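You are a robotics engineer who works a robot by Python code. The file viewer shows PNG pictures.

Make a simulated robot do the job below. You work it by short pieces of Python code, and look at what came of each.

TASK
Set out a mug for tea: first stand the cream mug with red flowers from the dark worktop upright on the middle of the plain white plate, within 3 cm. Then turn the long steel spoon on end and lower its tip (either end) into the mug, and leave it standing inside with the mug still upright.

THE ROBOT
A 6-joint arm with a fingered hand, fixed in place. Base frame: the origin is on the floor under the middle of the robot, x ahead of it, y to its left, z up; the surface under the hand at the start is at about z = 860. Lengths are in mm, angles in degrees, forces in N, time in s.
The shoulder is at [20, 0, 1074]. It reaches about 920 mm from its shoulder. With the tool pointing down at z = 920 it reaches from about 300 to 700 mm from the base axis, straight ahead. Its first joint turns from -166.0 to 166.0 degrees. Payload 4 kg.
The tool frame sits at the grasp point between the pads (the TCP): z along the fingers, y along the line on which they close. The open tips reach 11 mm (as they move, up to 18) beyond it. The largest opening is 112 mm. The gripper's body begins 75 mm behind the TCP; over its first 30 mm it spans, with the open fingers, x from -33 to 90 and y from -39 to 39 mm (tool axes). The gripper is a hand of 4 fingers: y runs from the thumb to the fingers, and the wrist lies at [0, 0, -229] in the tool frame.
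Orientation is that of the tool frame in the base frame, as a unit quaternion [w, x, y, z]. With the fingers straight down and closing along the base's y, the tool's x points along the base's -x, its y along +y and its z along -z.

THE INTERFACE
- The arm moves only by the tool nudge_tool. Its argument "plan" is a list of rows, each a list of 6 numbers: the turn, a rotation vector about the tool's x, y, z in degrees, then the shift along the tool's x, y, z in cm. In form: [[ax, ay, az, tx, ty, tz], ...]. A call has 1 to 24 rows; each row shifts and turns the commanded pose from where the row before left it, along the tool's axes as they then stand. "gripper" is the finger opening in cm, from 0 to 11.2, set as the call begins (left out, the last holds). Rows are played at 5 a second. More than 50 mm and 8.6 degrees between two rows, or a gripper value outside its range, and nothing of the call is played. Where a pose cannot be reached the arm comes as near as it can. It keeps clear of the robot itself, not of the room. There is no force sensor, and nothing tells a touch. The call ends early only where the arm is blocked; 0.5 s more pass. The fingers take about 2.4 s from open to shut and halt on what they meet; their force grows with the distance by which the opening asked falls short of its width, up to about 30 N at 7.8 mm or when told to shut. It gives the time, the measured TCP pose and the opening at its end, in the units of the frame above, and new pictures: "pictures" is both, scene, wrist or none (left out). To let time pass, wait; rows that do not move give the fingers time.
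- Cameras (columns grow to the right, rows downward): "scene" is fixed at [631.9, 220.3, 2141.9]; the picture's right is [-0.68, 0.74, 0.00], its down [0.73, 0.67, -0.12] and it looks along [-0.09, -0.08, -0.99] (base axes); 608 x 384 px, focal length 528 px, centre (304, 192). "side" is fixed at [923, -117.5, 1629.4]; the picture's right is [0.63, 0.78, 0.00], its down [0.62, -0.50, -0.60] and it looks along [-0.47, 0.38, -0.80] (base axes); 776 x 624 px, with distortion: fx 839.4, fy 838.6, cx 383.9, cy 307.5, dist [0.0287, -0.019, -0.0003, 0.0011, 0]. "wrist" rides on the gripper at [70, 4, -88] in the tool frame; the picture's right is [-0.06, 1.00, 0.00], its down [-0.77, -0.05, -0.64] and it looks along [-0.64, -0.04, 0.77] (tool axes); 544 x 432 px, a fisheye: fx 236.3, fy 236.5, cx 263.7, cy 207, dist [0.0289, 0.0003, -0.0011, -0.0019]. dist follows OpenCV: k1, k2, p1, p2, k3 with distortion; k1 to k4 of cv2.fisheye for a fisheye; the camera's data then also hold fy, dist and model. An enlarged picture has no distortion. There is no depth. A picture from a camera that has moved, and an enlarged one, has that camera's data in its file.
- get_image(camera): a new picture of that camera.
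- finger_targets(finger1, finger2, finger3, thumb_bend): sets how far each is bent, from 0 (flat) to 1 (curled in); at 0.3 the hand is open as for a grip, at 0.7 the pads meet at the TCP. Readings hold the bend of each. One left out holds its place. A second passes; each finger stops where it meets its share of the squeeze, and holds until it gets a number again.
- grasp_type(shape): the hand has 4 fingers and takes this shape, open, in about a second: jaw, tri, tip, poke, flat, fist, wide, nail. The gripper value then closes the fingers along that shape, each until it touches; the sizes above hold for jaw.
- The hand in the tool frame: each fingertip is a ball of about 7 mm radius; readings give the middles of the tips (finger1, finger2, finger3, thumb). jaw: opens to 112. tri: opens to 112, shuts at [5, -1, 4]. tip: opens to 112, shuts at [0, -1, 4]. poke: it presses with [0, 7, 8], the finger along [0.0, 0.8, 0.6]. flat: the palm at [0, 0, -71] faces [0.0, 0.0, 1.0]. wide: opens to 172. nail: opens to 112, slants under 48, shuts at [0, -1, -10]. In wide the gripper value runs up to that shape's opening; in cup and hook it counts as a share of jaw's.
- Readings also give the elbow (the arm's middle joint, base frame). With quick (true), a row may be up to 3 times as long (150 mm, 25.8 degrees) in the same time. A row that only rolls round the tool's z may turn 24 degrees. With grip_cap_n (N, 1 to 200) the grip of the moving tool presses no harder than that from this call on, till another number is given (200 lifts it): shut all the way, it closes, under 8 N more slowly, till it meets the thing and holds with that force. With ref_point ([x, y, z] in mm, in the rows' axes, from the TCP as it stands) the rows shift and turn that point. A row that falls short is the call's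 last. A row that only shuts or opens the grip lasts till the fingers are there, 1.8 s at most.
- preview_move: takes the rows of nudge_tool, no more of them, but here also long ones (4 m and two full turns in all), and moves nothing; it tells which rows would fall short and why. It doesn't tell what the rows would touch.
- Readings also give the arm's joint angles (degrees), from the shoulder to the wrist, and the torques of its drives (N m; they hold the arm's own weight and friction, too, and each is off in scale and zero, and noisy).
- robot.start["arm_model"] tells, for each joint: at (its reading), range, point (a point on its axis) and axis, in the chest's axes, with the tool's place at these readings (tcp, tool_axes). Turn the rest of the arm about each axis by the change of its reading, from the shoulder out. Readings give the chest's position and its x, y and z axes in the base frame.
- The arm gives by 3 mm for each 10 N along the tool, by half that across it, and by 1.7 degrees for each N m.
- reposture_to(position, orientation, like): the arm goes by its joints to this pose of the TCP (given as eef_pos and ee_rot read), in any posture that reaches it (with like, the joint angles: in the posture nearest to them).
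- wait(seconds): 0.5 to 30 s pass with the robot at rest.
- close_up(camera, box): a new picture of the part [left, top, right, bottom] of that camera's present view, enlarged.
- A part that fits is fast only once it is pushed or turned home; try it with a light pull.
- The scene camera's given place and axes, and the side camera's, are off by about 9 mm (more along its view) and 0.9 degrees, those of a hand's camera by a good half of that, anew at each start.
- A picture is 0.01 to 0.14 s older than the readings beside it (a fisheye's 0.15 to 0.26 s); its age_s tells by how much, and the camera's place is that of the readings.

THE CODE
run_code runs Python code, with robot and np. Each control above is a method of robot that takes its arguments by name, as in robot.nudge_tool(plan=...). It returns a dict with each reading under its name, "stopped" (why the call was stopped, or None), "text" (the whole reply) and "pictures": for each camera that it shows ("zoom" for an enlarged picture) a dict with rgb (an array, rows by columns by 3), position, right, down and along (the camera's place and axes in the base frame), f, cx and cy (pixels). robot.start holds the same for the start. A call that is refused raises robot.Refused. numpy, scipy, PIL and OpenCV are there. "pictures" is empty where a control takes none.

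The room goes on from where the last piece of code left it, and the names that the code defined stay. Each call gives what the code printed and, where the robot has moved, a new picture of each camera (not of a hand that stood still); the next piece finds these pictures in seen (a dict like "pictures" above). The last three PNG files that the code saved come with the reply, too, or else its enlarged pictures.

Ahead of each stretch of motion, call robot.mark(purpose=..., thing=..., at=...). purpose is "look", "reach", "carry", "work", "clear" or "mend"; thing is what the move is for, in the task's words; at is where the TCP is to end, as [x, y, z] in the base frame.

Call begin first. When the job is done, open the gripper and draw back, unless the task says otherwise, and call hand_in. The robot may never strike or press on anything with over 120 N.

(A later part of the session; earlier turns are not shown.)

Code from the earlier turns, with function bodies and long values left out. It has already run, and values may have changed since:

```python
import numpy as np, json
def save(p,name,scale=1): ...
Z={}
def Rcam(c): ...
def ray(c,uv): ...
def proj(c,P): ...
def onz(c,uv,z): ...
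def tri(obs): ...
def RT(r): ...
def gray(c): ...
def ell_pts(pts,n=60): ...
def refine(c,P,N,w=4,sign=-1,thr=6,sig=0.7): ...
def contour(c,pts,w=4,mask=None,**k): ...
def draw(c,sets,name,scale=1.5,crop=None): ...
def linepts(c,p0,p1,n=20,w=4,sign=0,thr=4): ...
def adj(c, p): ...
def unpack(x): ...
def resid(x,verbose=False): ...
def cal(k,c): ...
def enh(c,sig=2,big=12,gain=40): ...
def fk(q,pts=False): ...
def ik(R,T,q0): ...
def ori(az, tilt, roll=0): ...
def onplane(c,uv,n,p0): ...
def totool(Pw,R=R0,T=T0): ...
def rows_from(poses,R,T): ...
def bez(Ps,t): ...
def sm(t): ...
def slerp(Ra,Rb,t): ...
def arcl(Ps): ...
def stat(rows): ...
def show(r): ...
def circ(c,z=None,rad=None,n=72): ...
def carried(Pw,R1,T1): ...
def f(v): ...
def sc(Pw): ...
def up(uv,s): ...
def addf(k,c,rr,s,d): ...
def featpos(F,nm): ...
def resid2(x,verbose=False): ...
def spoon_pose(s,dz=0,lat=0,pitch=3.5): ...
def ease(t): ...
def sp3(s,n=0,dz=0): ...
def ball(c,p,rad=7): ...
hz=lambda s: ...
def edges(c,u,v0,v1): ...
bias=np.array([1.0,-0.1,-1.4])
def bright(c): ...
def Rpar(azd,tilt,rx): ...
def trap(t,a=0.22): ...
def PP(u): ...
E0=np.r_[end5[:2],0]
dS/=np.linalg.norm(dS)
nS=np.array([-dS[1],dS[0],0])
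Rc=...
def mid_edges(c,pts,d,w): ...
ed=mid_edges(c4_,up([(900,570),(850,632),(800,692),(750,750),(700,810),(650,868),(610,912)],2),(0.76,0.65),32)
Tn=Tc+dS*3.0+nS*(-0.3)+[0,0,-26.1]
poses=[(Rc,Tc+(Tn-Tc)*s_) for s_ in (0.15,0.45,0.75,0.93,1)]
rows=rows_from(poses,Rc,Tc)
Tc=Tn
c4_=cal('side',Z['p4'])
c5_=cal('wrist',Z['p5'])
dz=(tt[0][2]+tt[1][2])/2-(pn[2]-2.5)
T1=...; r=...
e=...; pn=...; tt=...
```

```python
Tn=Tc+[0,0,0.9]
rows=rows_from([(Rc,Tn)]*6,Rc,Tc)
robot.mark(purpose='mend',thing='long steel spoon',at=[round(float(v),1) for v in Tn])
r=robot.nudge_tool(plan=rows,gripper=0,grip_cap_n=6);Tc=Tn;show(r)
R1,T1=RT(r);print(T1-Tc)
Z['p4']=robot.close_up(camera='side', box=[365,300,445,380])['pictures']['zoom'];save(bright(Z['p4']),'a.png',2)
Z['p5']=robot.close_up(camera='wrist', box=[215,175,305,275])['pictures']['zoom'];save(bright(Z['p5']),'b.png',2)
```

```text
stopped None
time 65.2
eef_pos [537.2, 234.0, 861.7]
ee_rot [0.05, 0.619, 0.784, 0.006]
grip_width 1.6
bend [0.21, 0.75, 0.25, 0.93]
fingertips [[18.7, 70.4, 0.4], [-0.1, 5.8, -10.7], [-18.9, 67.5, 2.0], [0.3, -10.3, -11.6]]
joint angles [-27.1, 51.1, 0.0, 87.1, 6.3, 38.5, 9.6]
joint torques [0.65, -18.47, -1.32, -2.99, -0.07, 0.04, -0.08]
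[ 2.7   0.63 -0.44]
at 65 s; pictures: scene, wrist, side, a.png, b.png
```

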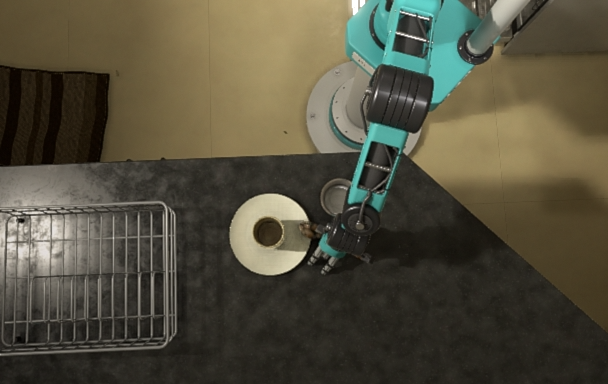

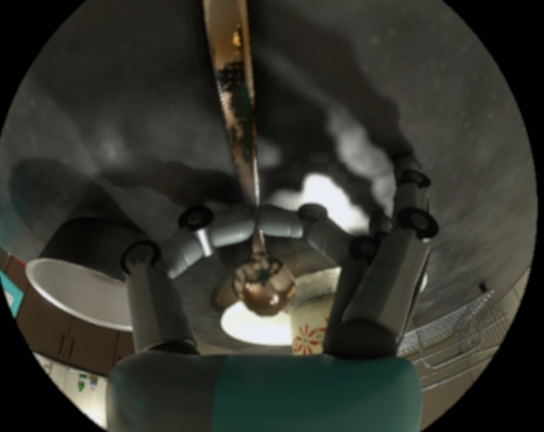

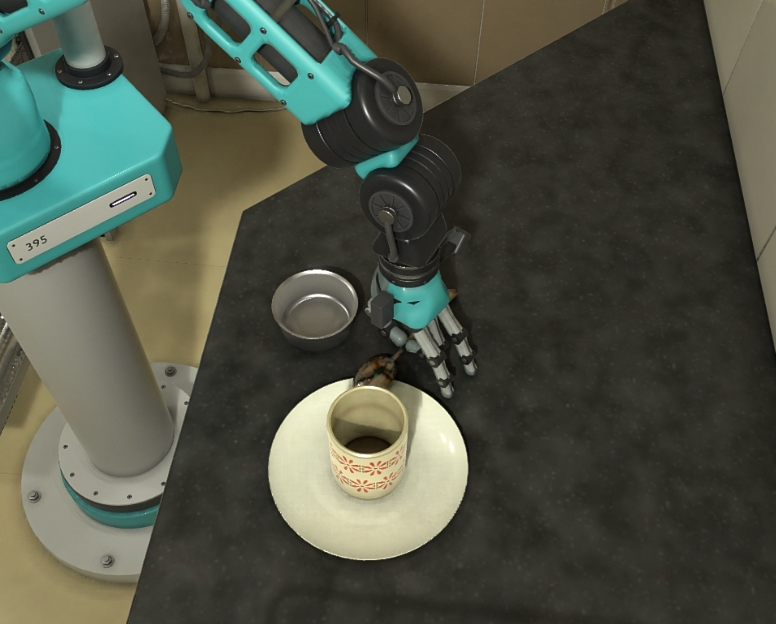

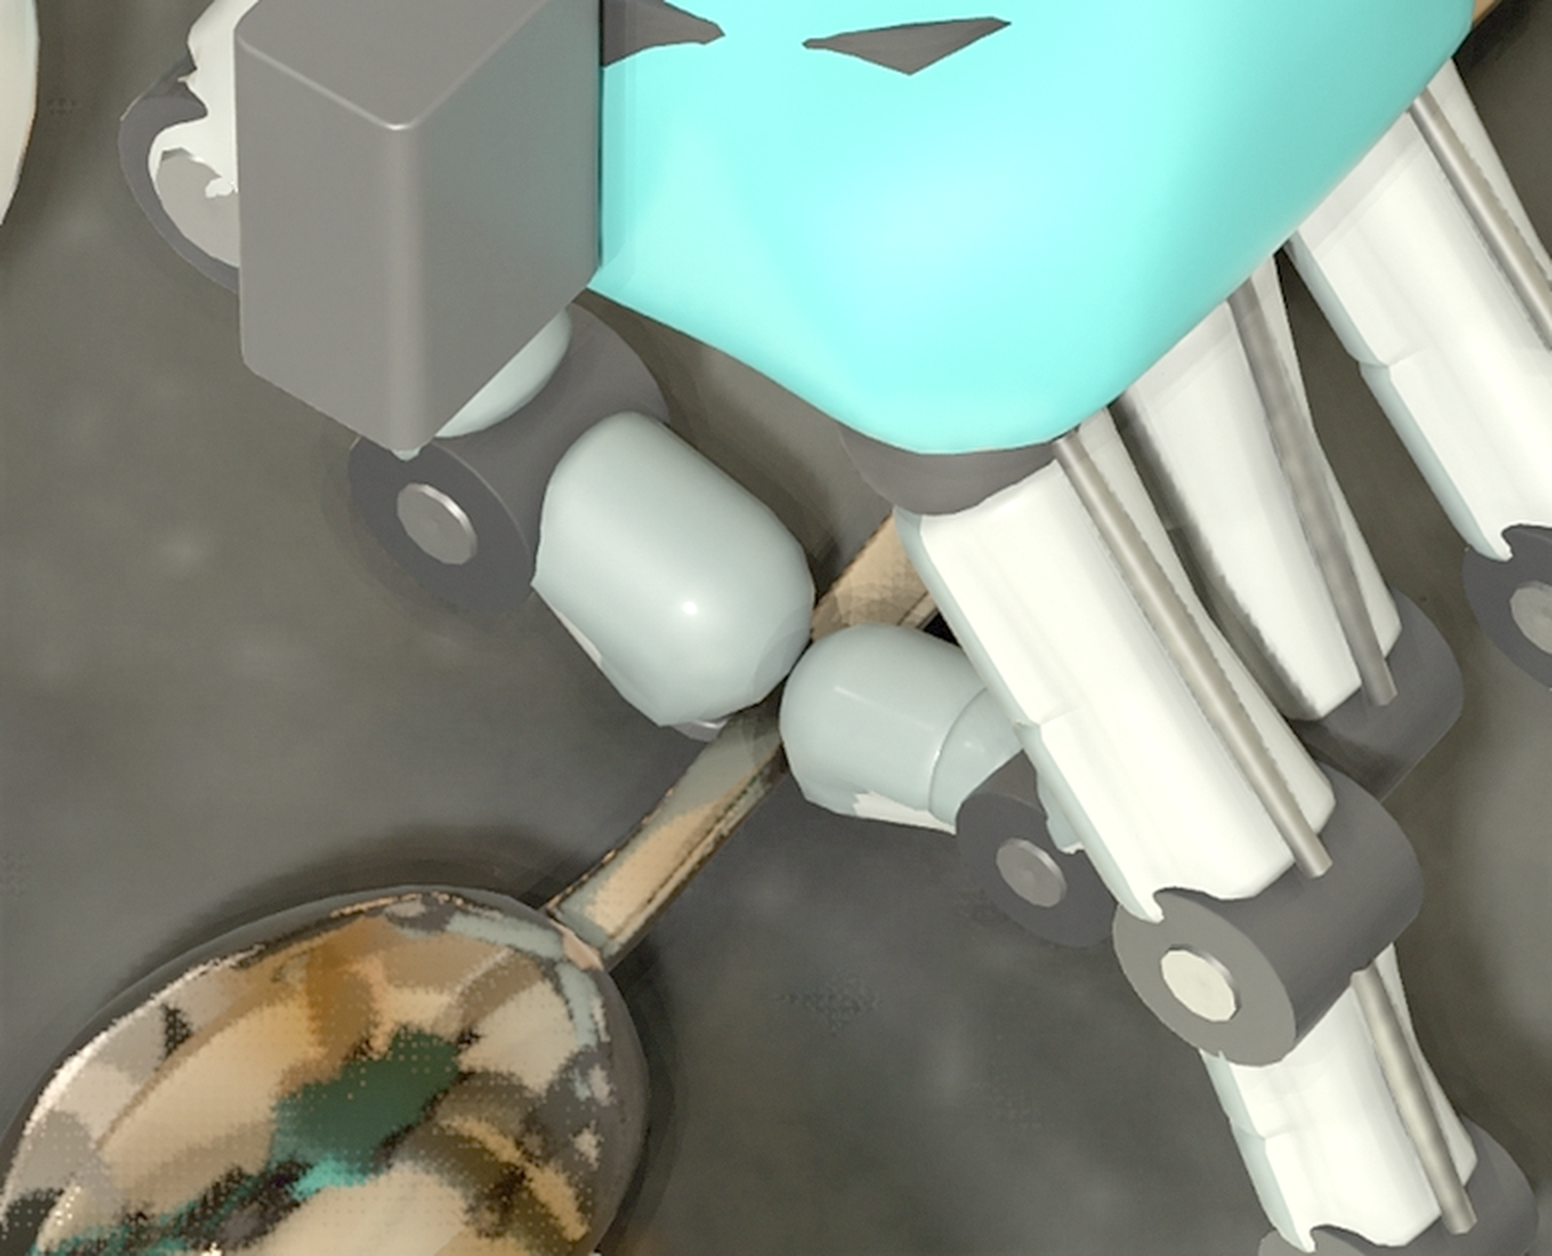

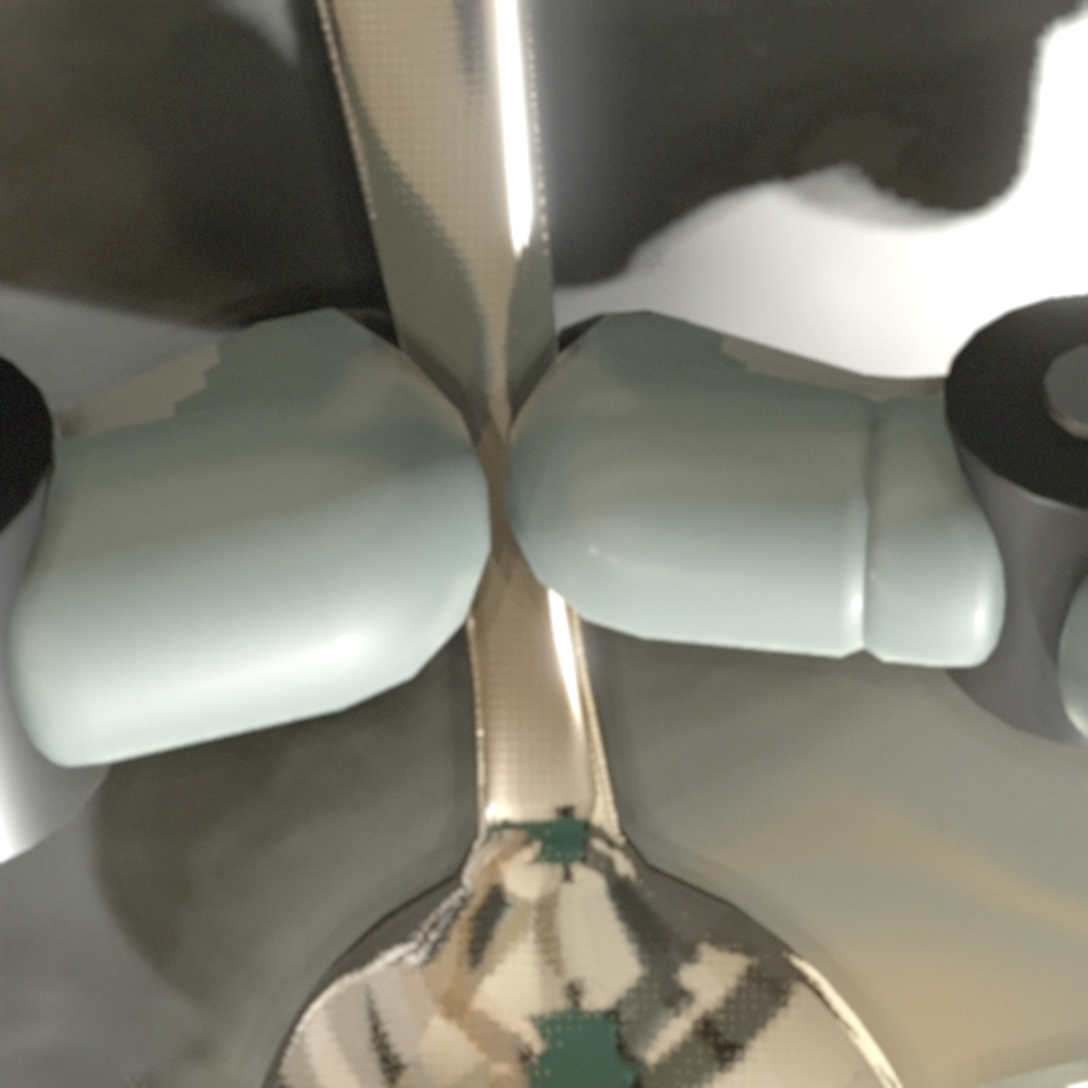

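```python
r=robot.nudge_tool(plan=[[0]*6],gripper=0,grip_cap_n=14);show(r)
R1,T1=RT(r);print(T1-Tc)
Z['p4']=robot.close_up(camera='side', box=[365,300,445,380])['pictures']['zoom'];save(bright(Z['p4']),'a.png',2)
Z['p5']=robot.close_up(camera='wrist', box=[215,175,305,275])['pictures']['zoom'];save(bright(Z['p5']),'b.png',2)
```

```text
stopped None
time 65.9
eef_pos [537.0, 234.0, 861.8]
ee_rot [0.05, 0.619, 0.784, 0.007]
grip_width 0.9
bend [0.2, 0.75, 0.24, 0.93]
fingertips [[19.5, 71.0, 1.4], [-0.1, 5.8, -10.7], [-19.7, 67.8, 2.2], [-0.1, -8.9, -12.8]]
joint angles [-27.1, 51.1, 0.0, 87.2, 6.3, 38.3, 9.6]
joint torques [1.0, -18.37, -1.33, -3.21, -0.16, -0.01, -0.11]
[ 2.5   0.63 -0.34]
at 66 s; pictures: scene, wrist, side, a.png, b.png
```

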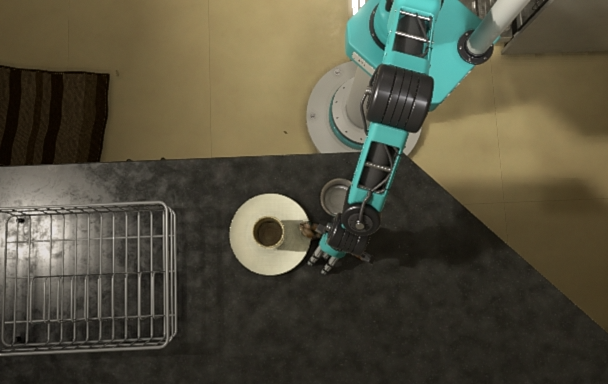

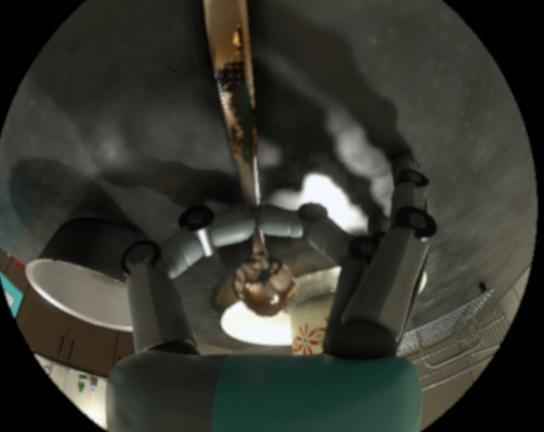

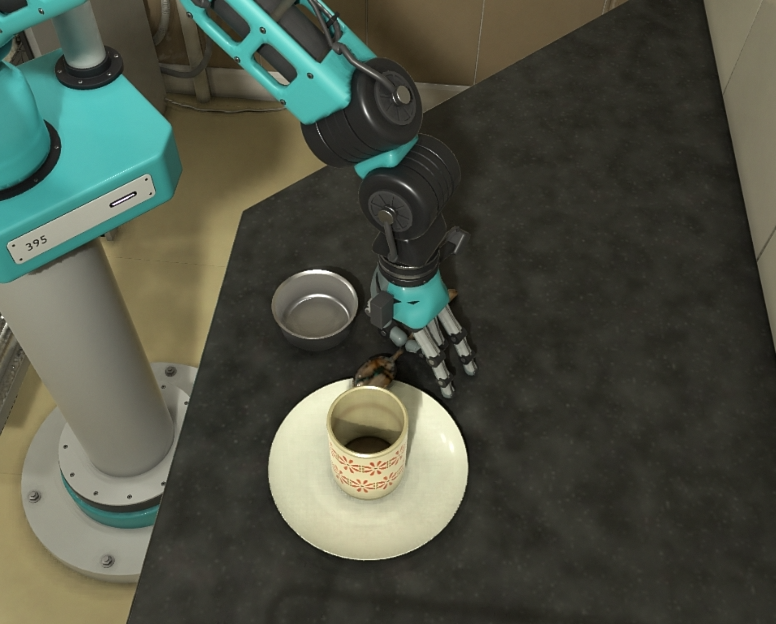

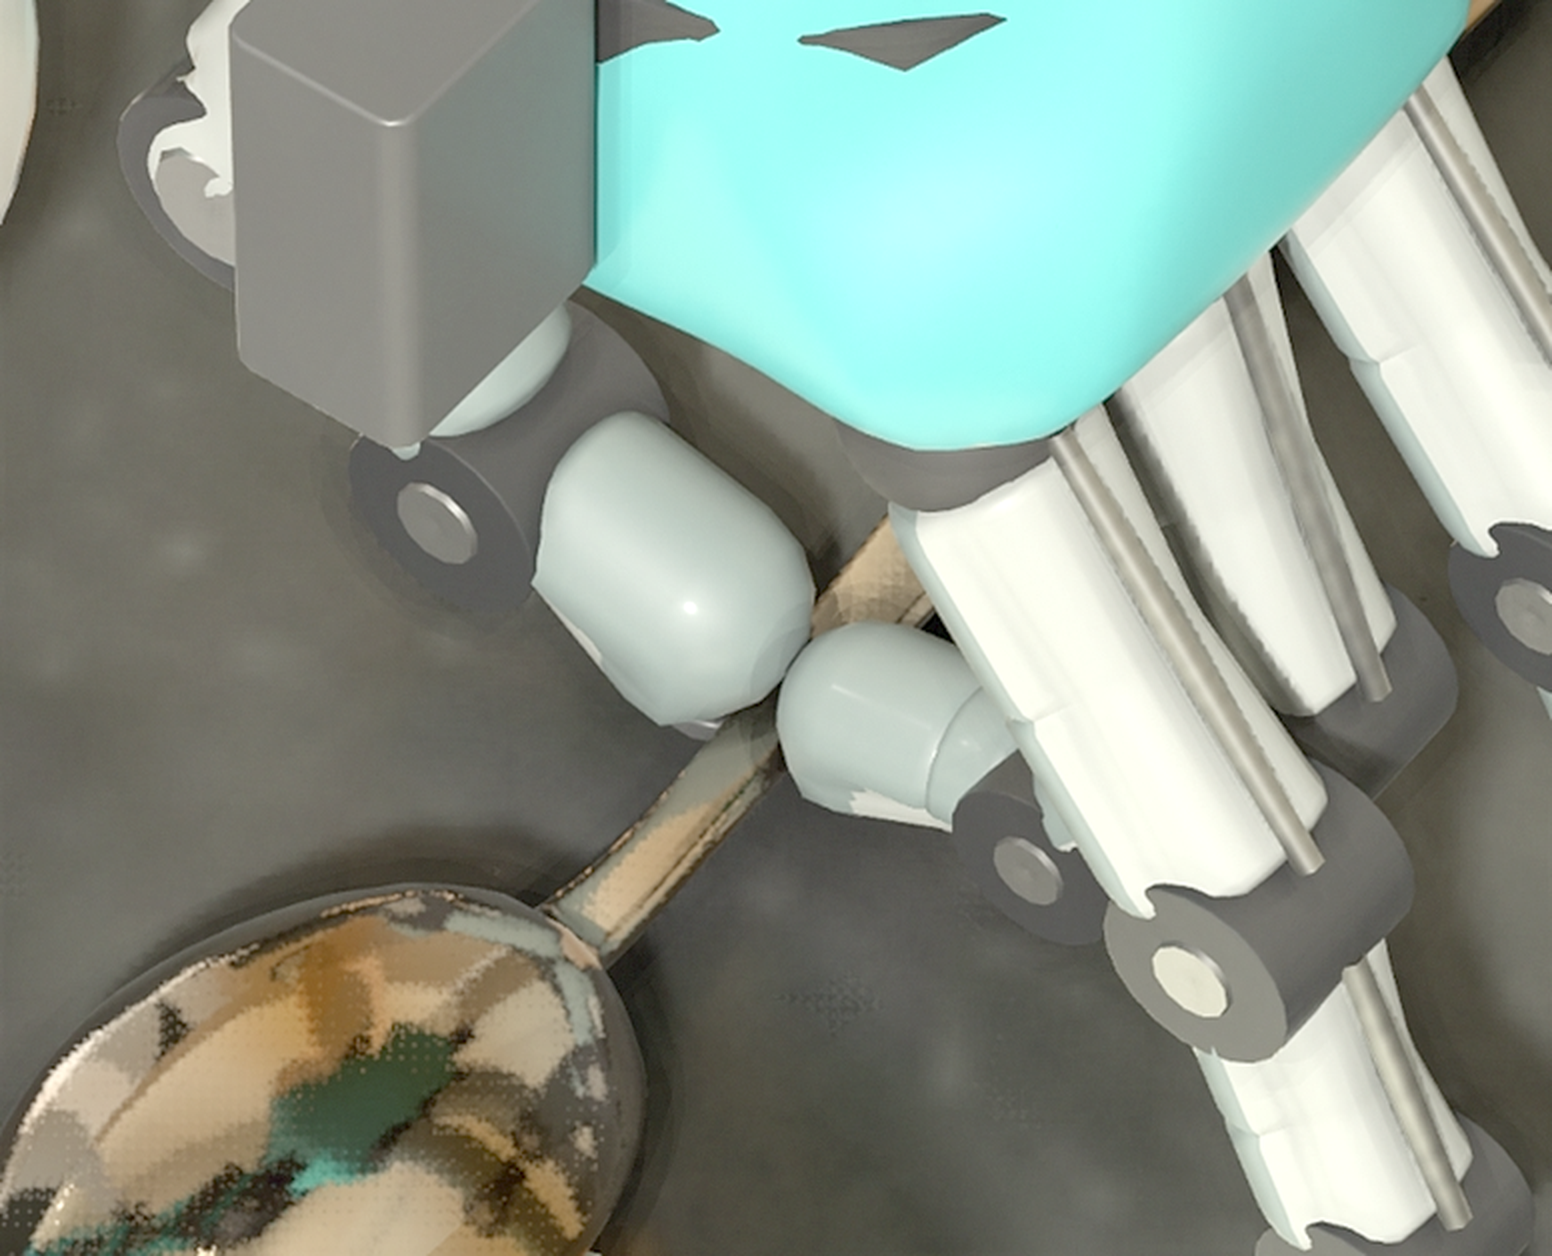

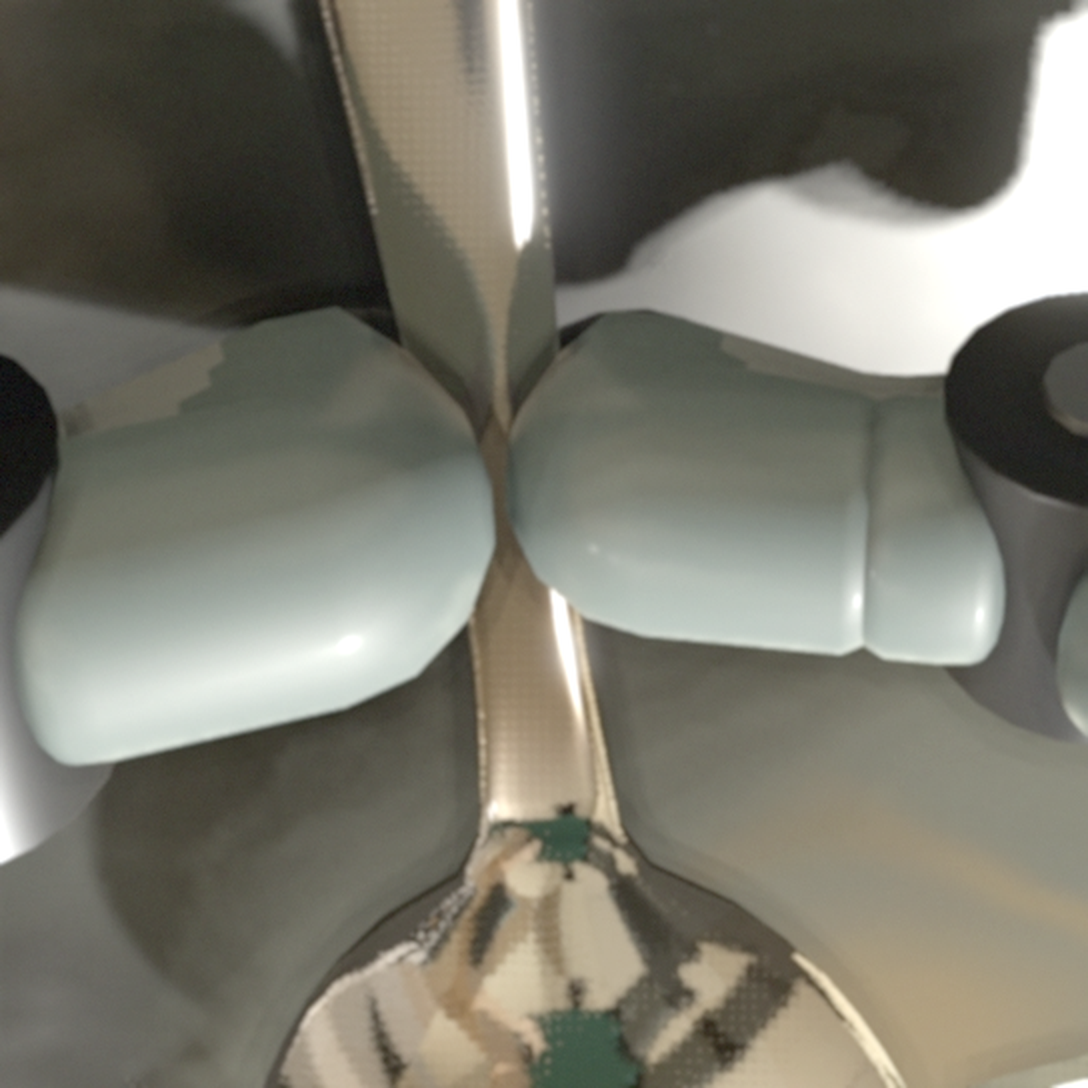

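```python
Zprev=Z['p5']
Tn=Tc+[0,0,20]
poses=[(Rc,Tc+(Tn-Tc)*s_) for s_ in (0.12,0.4,0.75,1)]
rows=rows_from(poses,Rc,Tc)
robot.mark(purpose='carry',thing='long steel spoon',at=[round(float(v),1) for v in Tn])
r=robot.nudge_tool(plan=rows);Tc=Tn;show(r)
R1,T1=RT(r);print(T1-Tc)
Z['p4']=robot.close_up(camera='side', box=[340,270,480,400])['pictures']['zoom'];save(bright(Z['p4']),'a.png',1.7)
Z['p5']=robot.close_up(camera='wrist', box=[215,175,305,275])['pictures']['zoom'];save(bright(Z['p5']),'b.png',2)
Z['p2']=robot.close_up(camera='scene', box=[270,205,390,285])['pictures']['zoom'];save(bright(Z['p2']),'c.png',2.4)
Wl=robot.get_image(camera='wrist')['pictures']['wrist']
```

```text
stopped None
time 67.2
eef_pos [537.2, 233.9, 881.5]
ee_rot [0.05, 0.618, 0.784, 0.005]
grip_width 0.0
bend [0.22, 0.76, 0.23, 0.91]
fingertips [[18.9, 69.5, 0.5], [0.5, 3.5, -11.0], [-19.4, 69.0, 1.4], [0.1, -9.8, -10.5]]
joint angles [-27.2, 49.4, 0.0, 86.5, 6.5, 41.0, 9.3]
joint torques [1.16, -19.9, -1.36, -4.88, 0.0, -0.22, -0.12]
[ 2.7   0.53 -0.64]
at 67 s; pictures: scene, wrist, side, a.png, b.png, c.png
```

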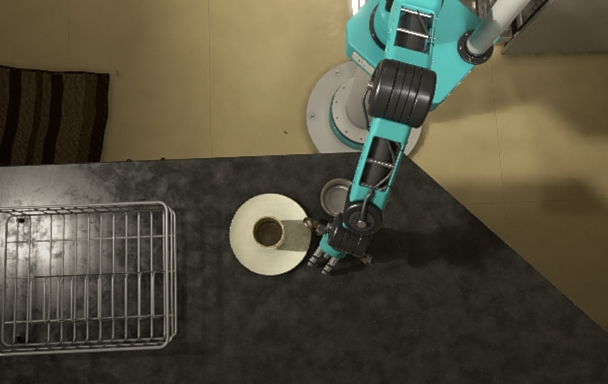

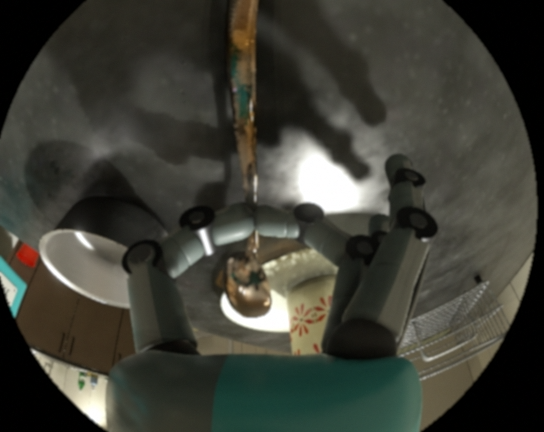

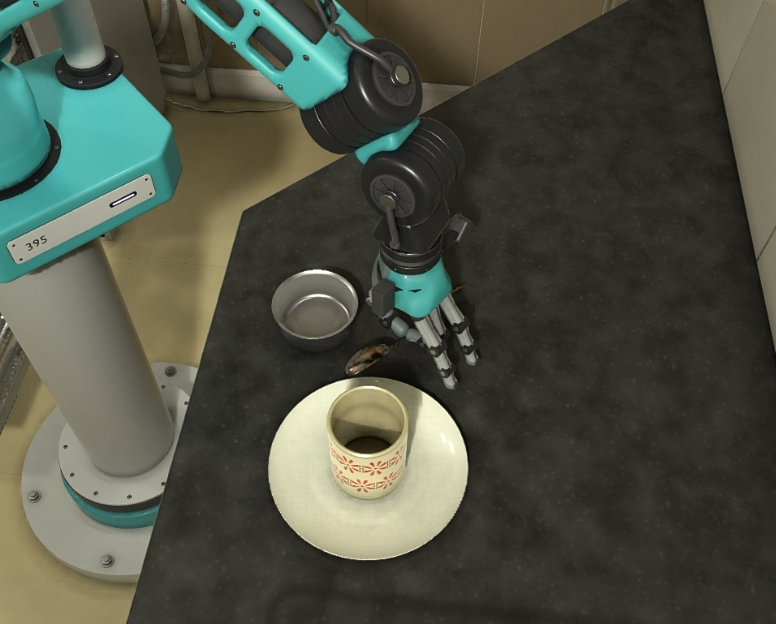

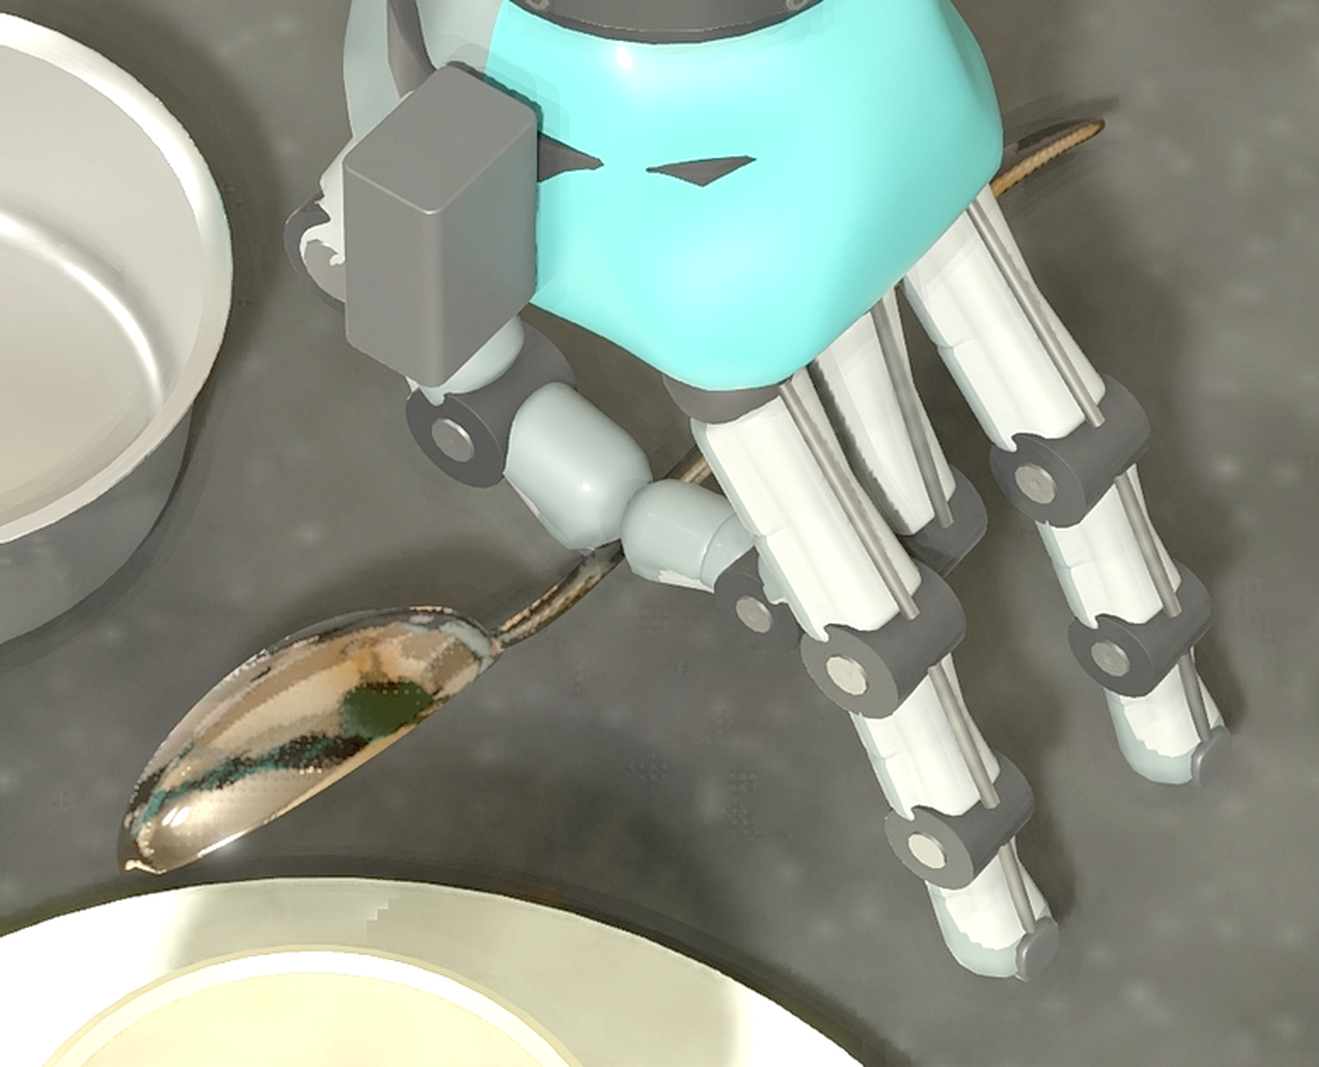

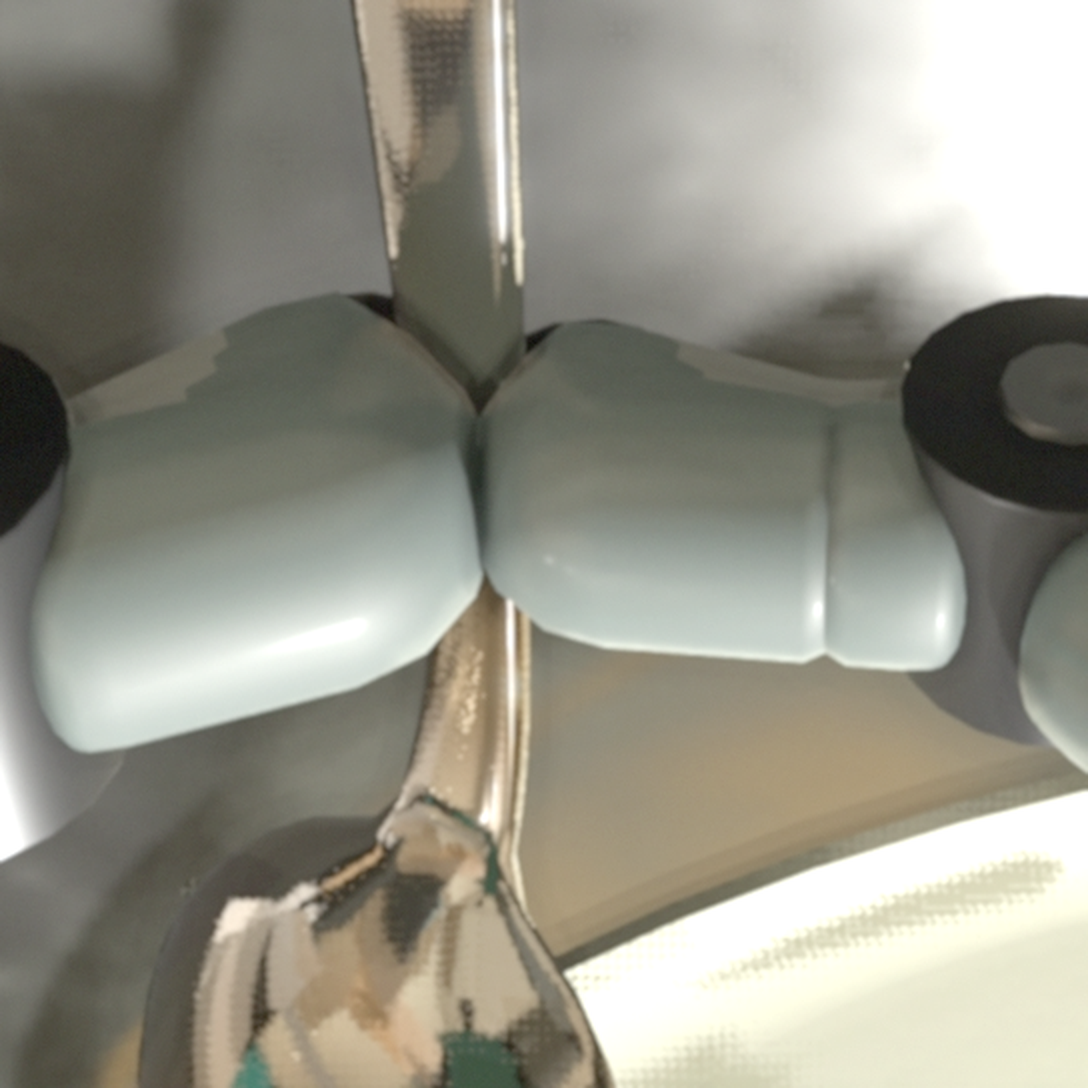

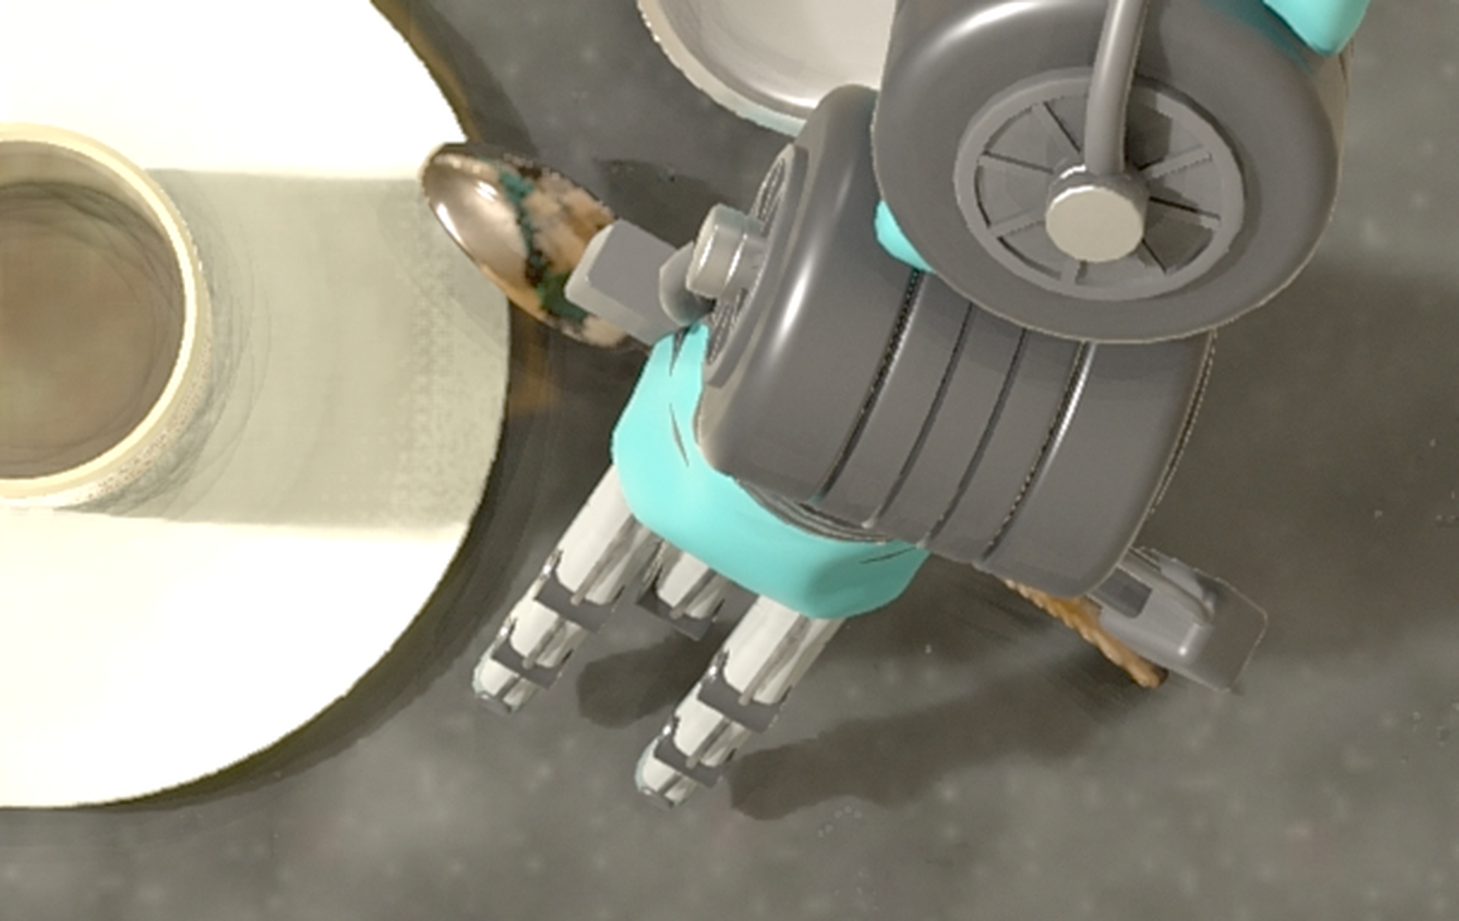

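```python
r=robot.wait(seconds=2.0);show(r)
z4=robot.close_up(camera='side', box=[340,270,480,400])['pictures']['zoom'];save(bright(z4),'a.png',1.7)
z5=robot.close_up(camera='wrist', box=[215,175,305,275])['pictures']['zoom'];save(bright(z5),'b.png',2)
```

```text
stopped None
time 69.2
eef_pos [537.1, 233.8, 881.4]
ee_rot [0.05, 0.618, 0.784, 0.005]
grip_width 0.0
bend [0.27, 0.77, 0.28, 0.92]
fingertips [[19.0, 65.5, 2.3], [0.2, 2.2, -11.3], [-19.5, 65.1, 3.1], [0.1, -5.9, -12.0]]
joint angles [-27.2, 49.4, 0.0, 86.5, 6.5, 41.0, 9.3]
joint torques [0.89, -19.6, -1.43, -4.55, -0.02, -0.25, -0.12]
at 69 s; pictures: scene, wrist, side, a.png, b.png
```

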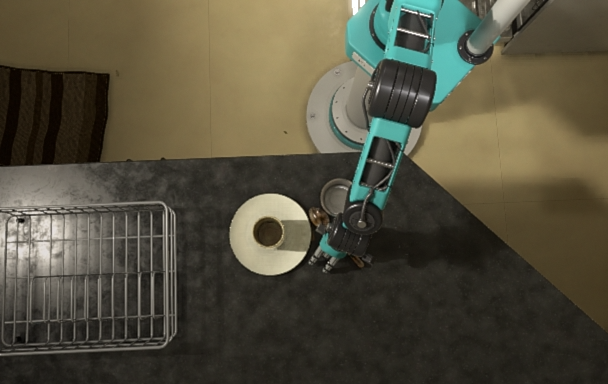

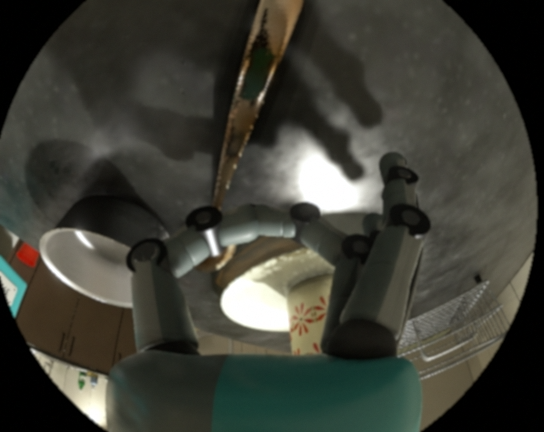

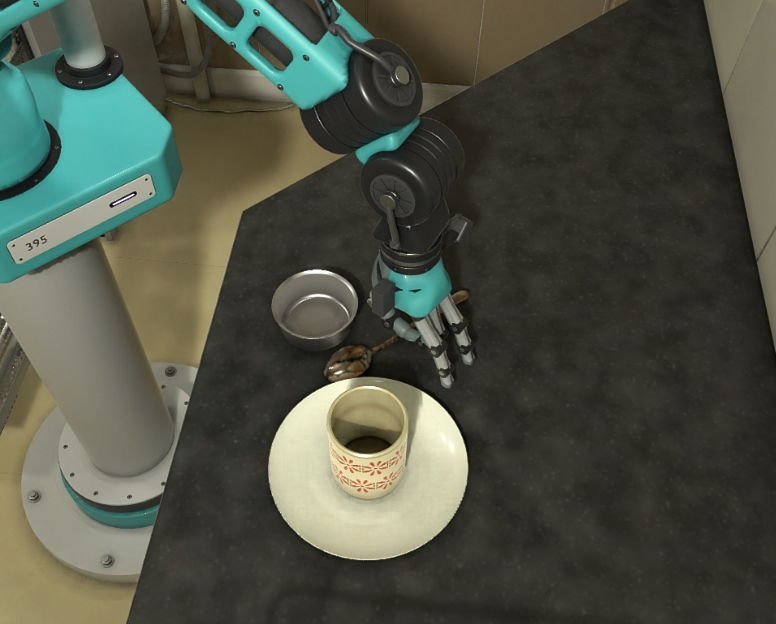

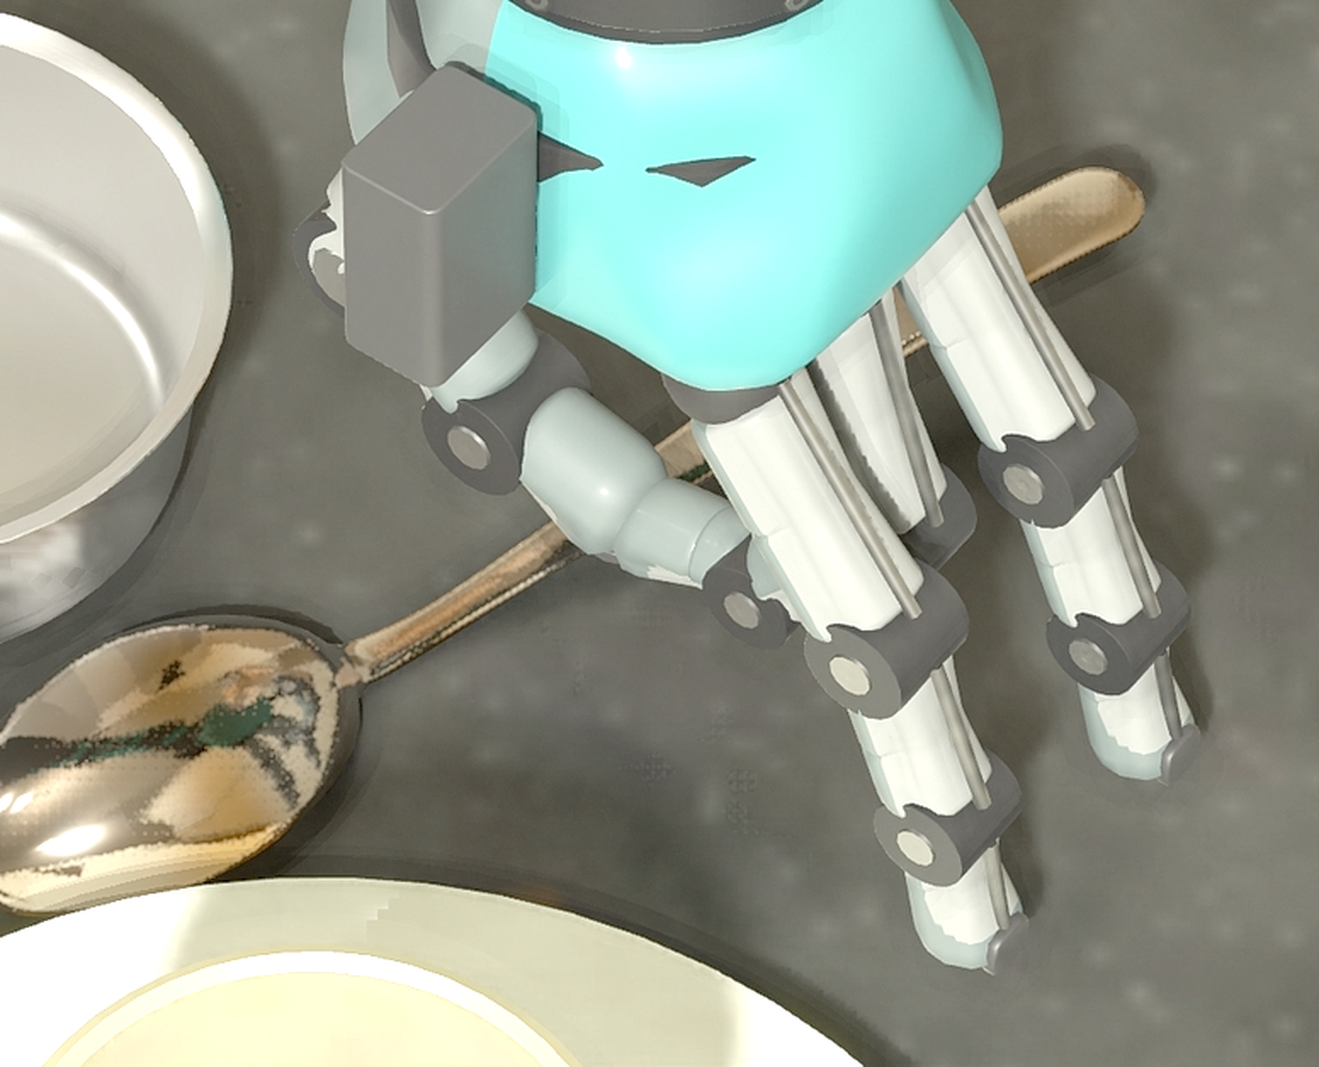

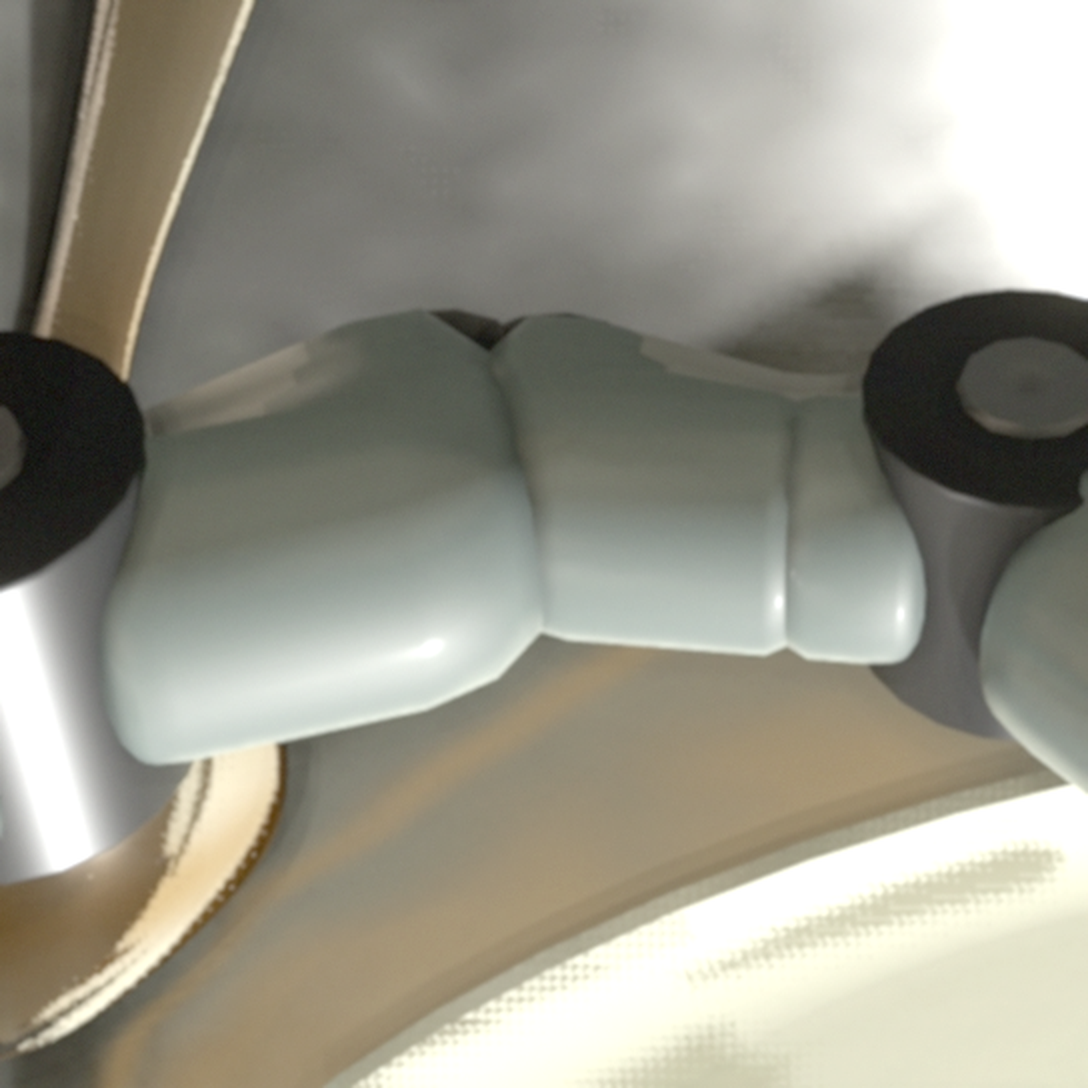

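```python
Z['q1']=robot.close_up(camera='side', box=[310,270,480,400])['pictures']['zoom'];save(bright(Z['q1']),'a.png',1.7)
Z['q2']=robot.close_up(camera='scene', box=[280,195,400,285])['pictures']['zoom'];save(bright(Z['q2']),'b.png',2.4)
Z['q3']=robot.close_up(camera='wrist', box=[170,0,400,290])['pictures']['zoom'];save(bright(Z['q3']),'c.png',2.2)
```

```text
at 69 s; pictures: a.png, b.png, c.png
```

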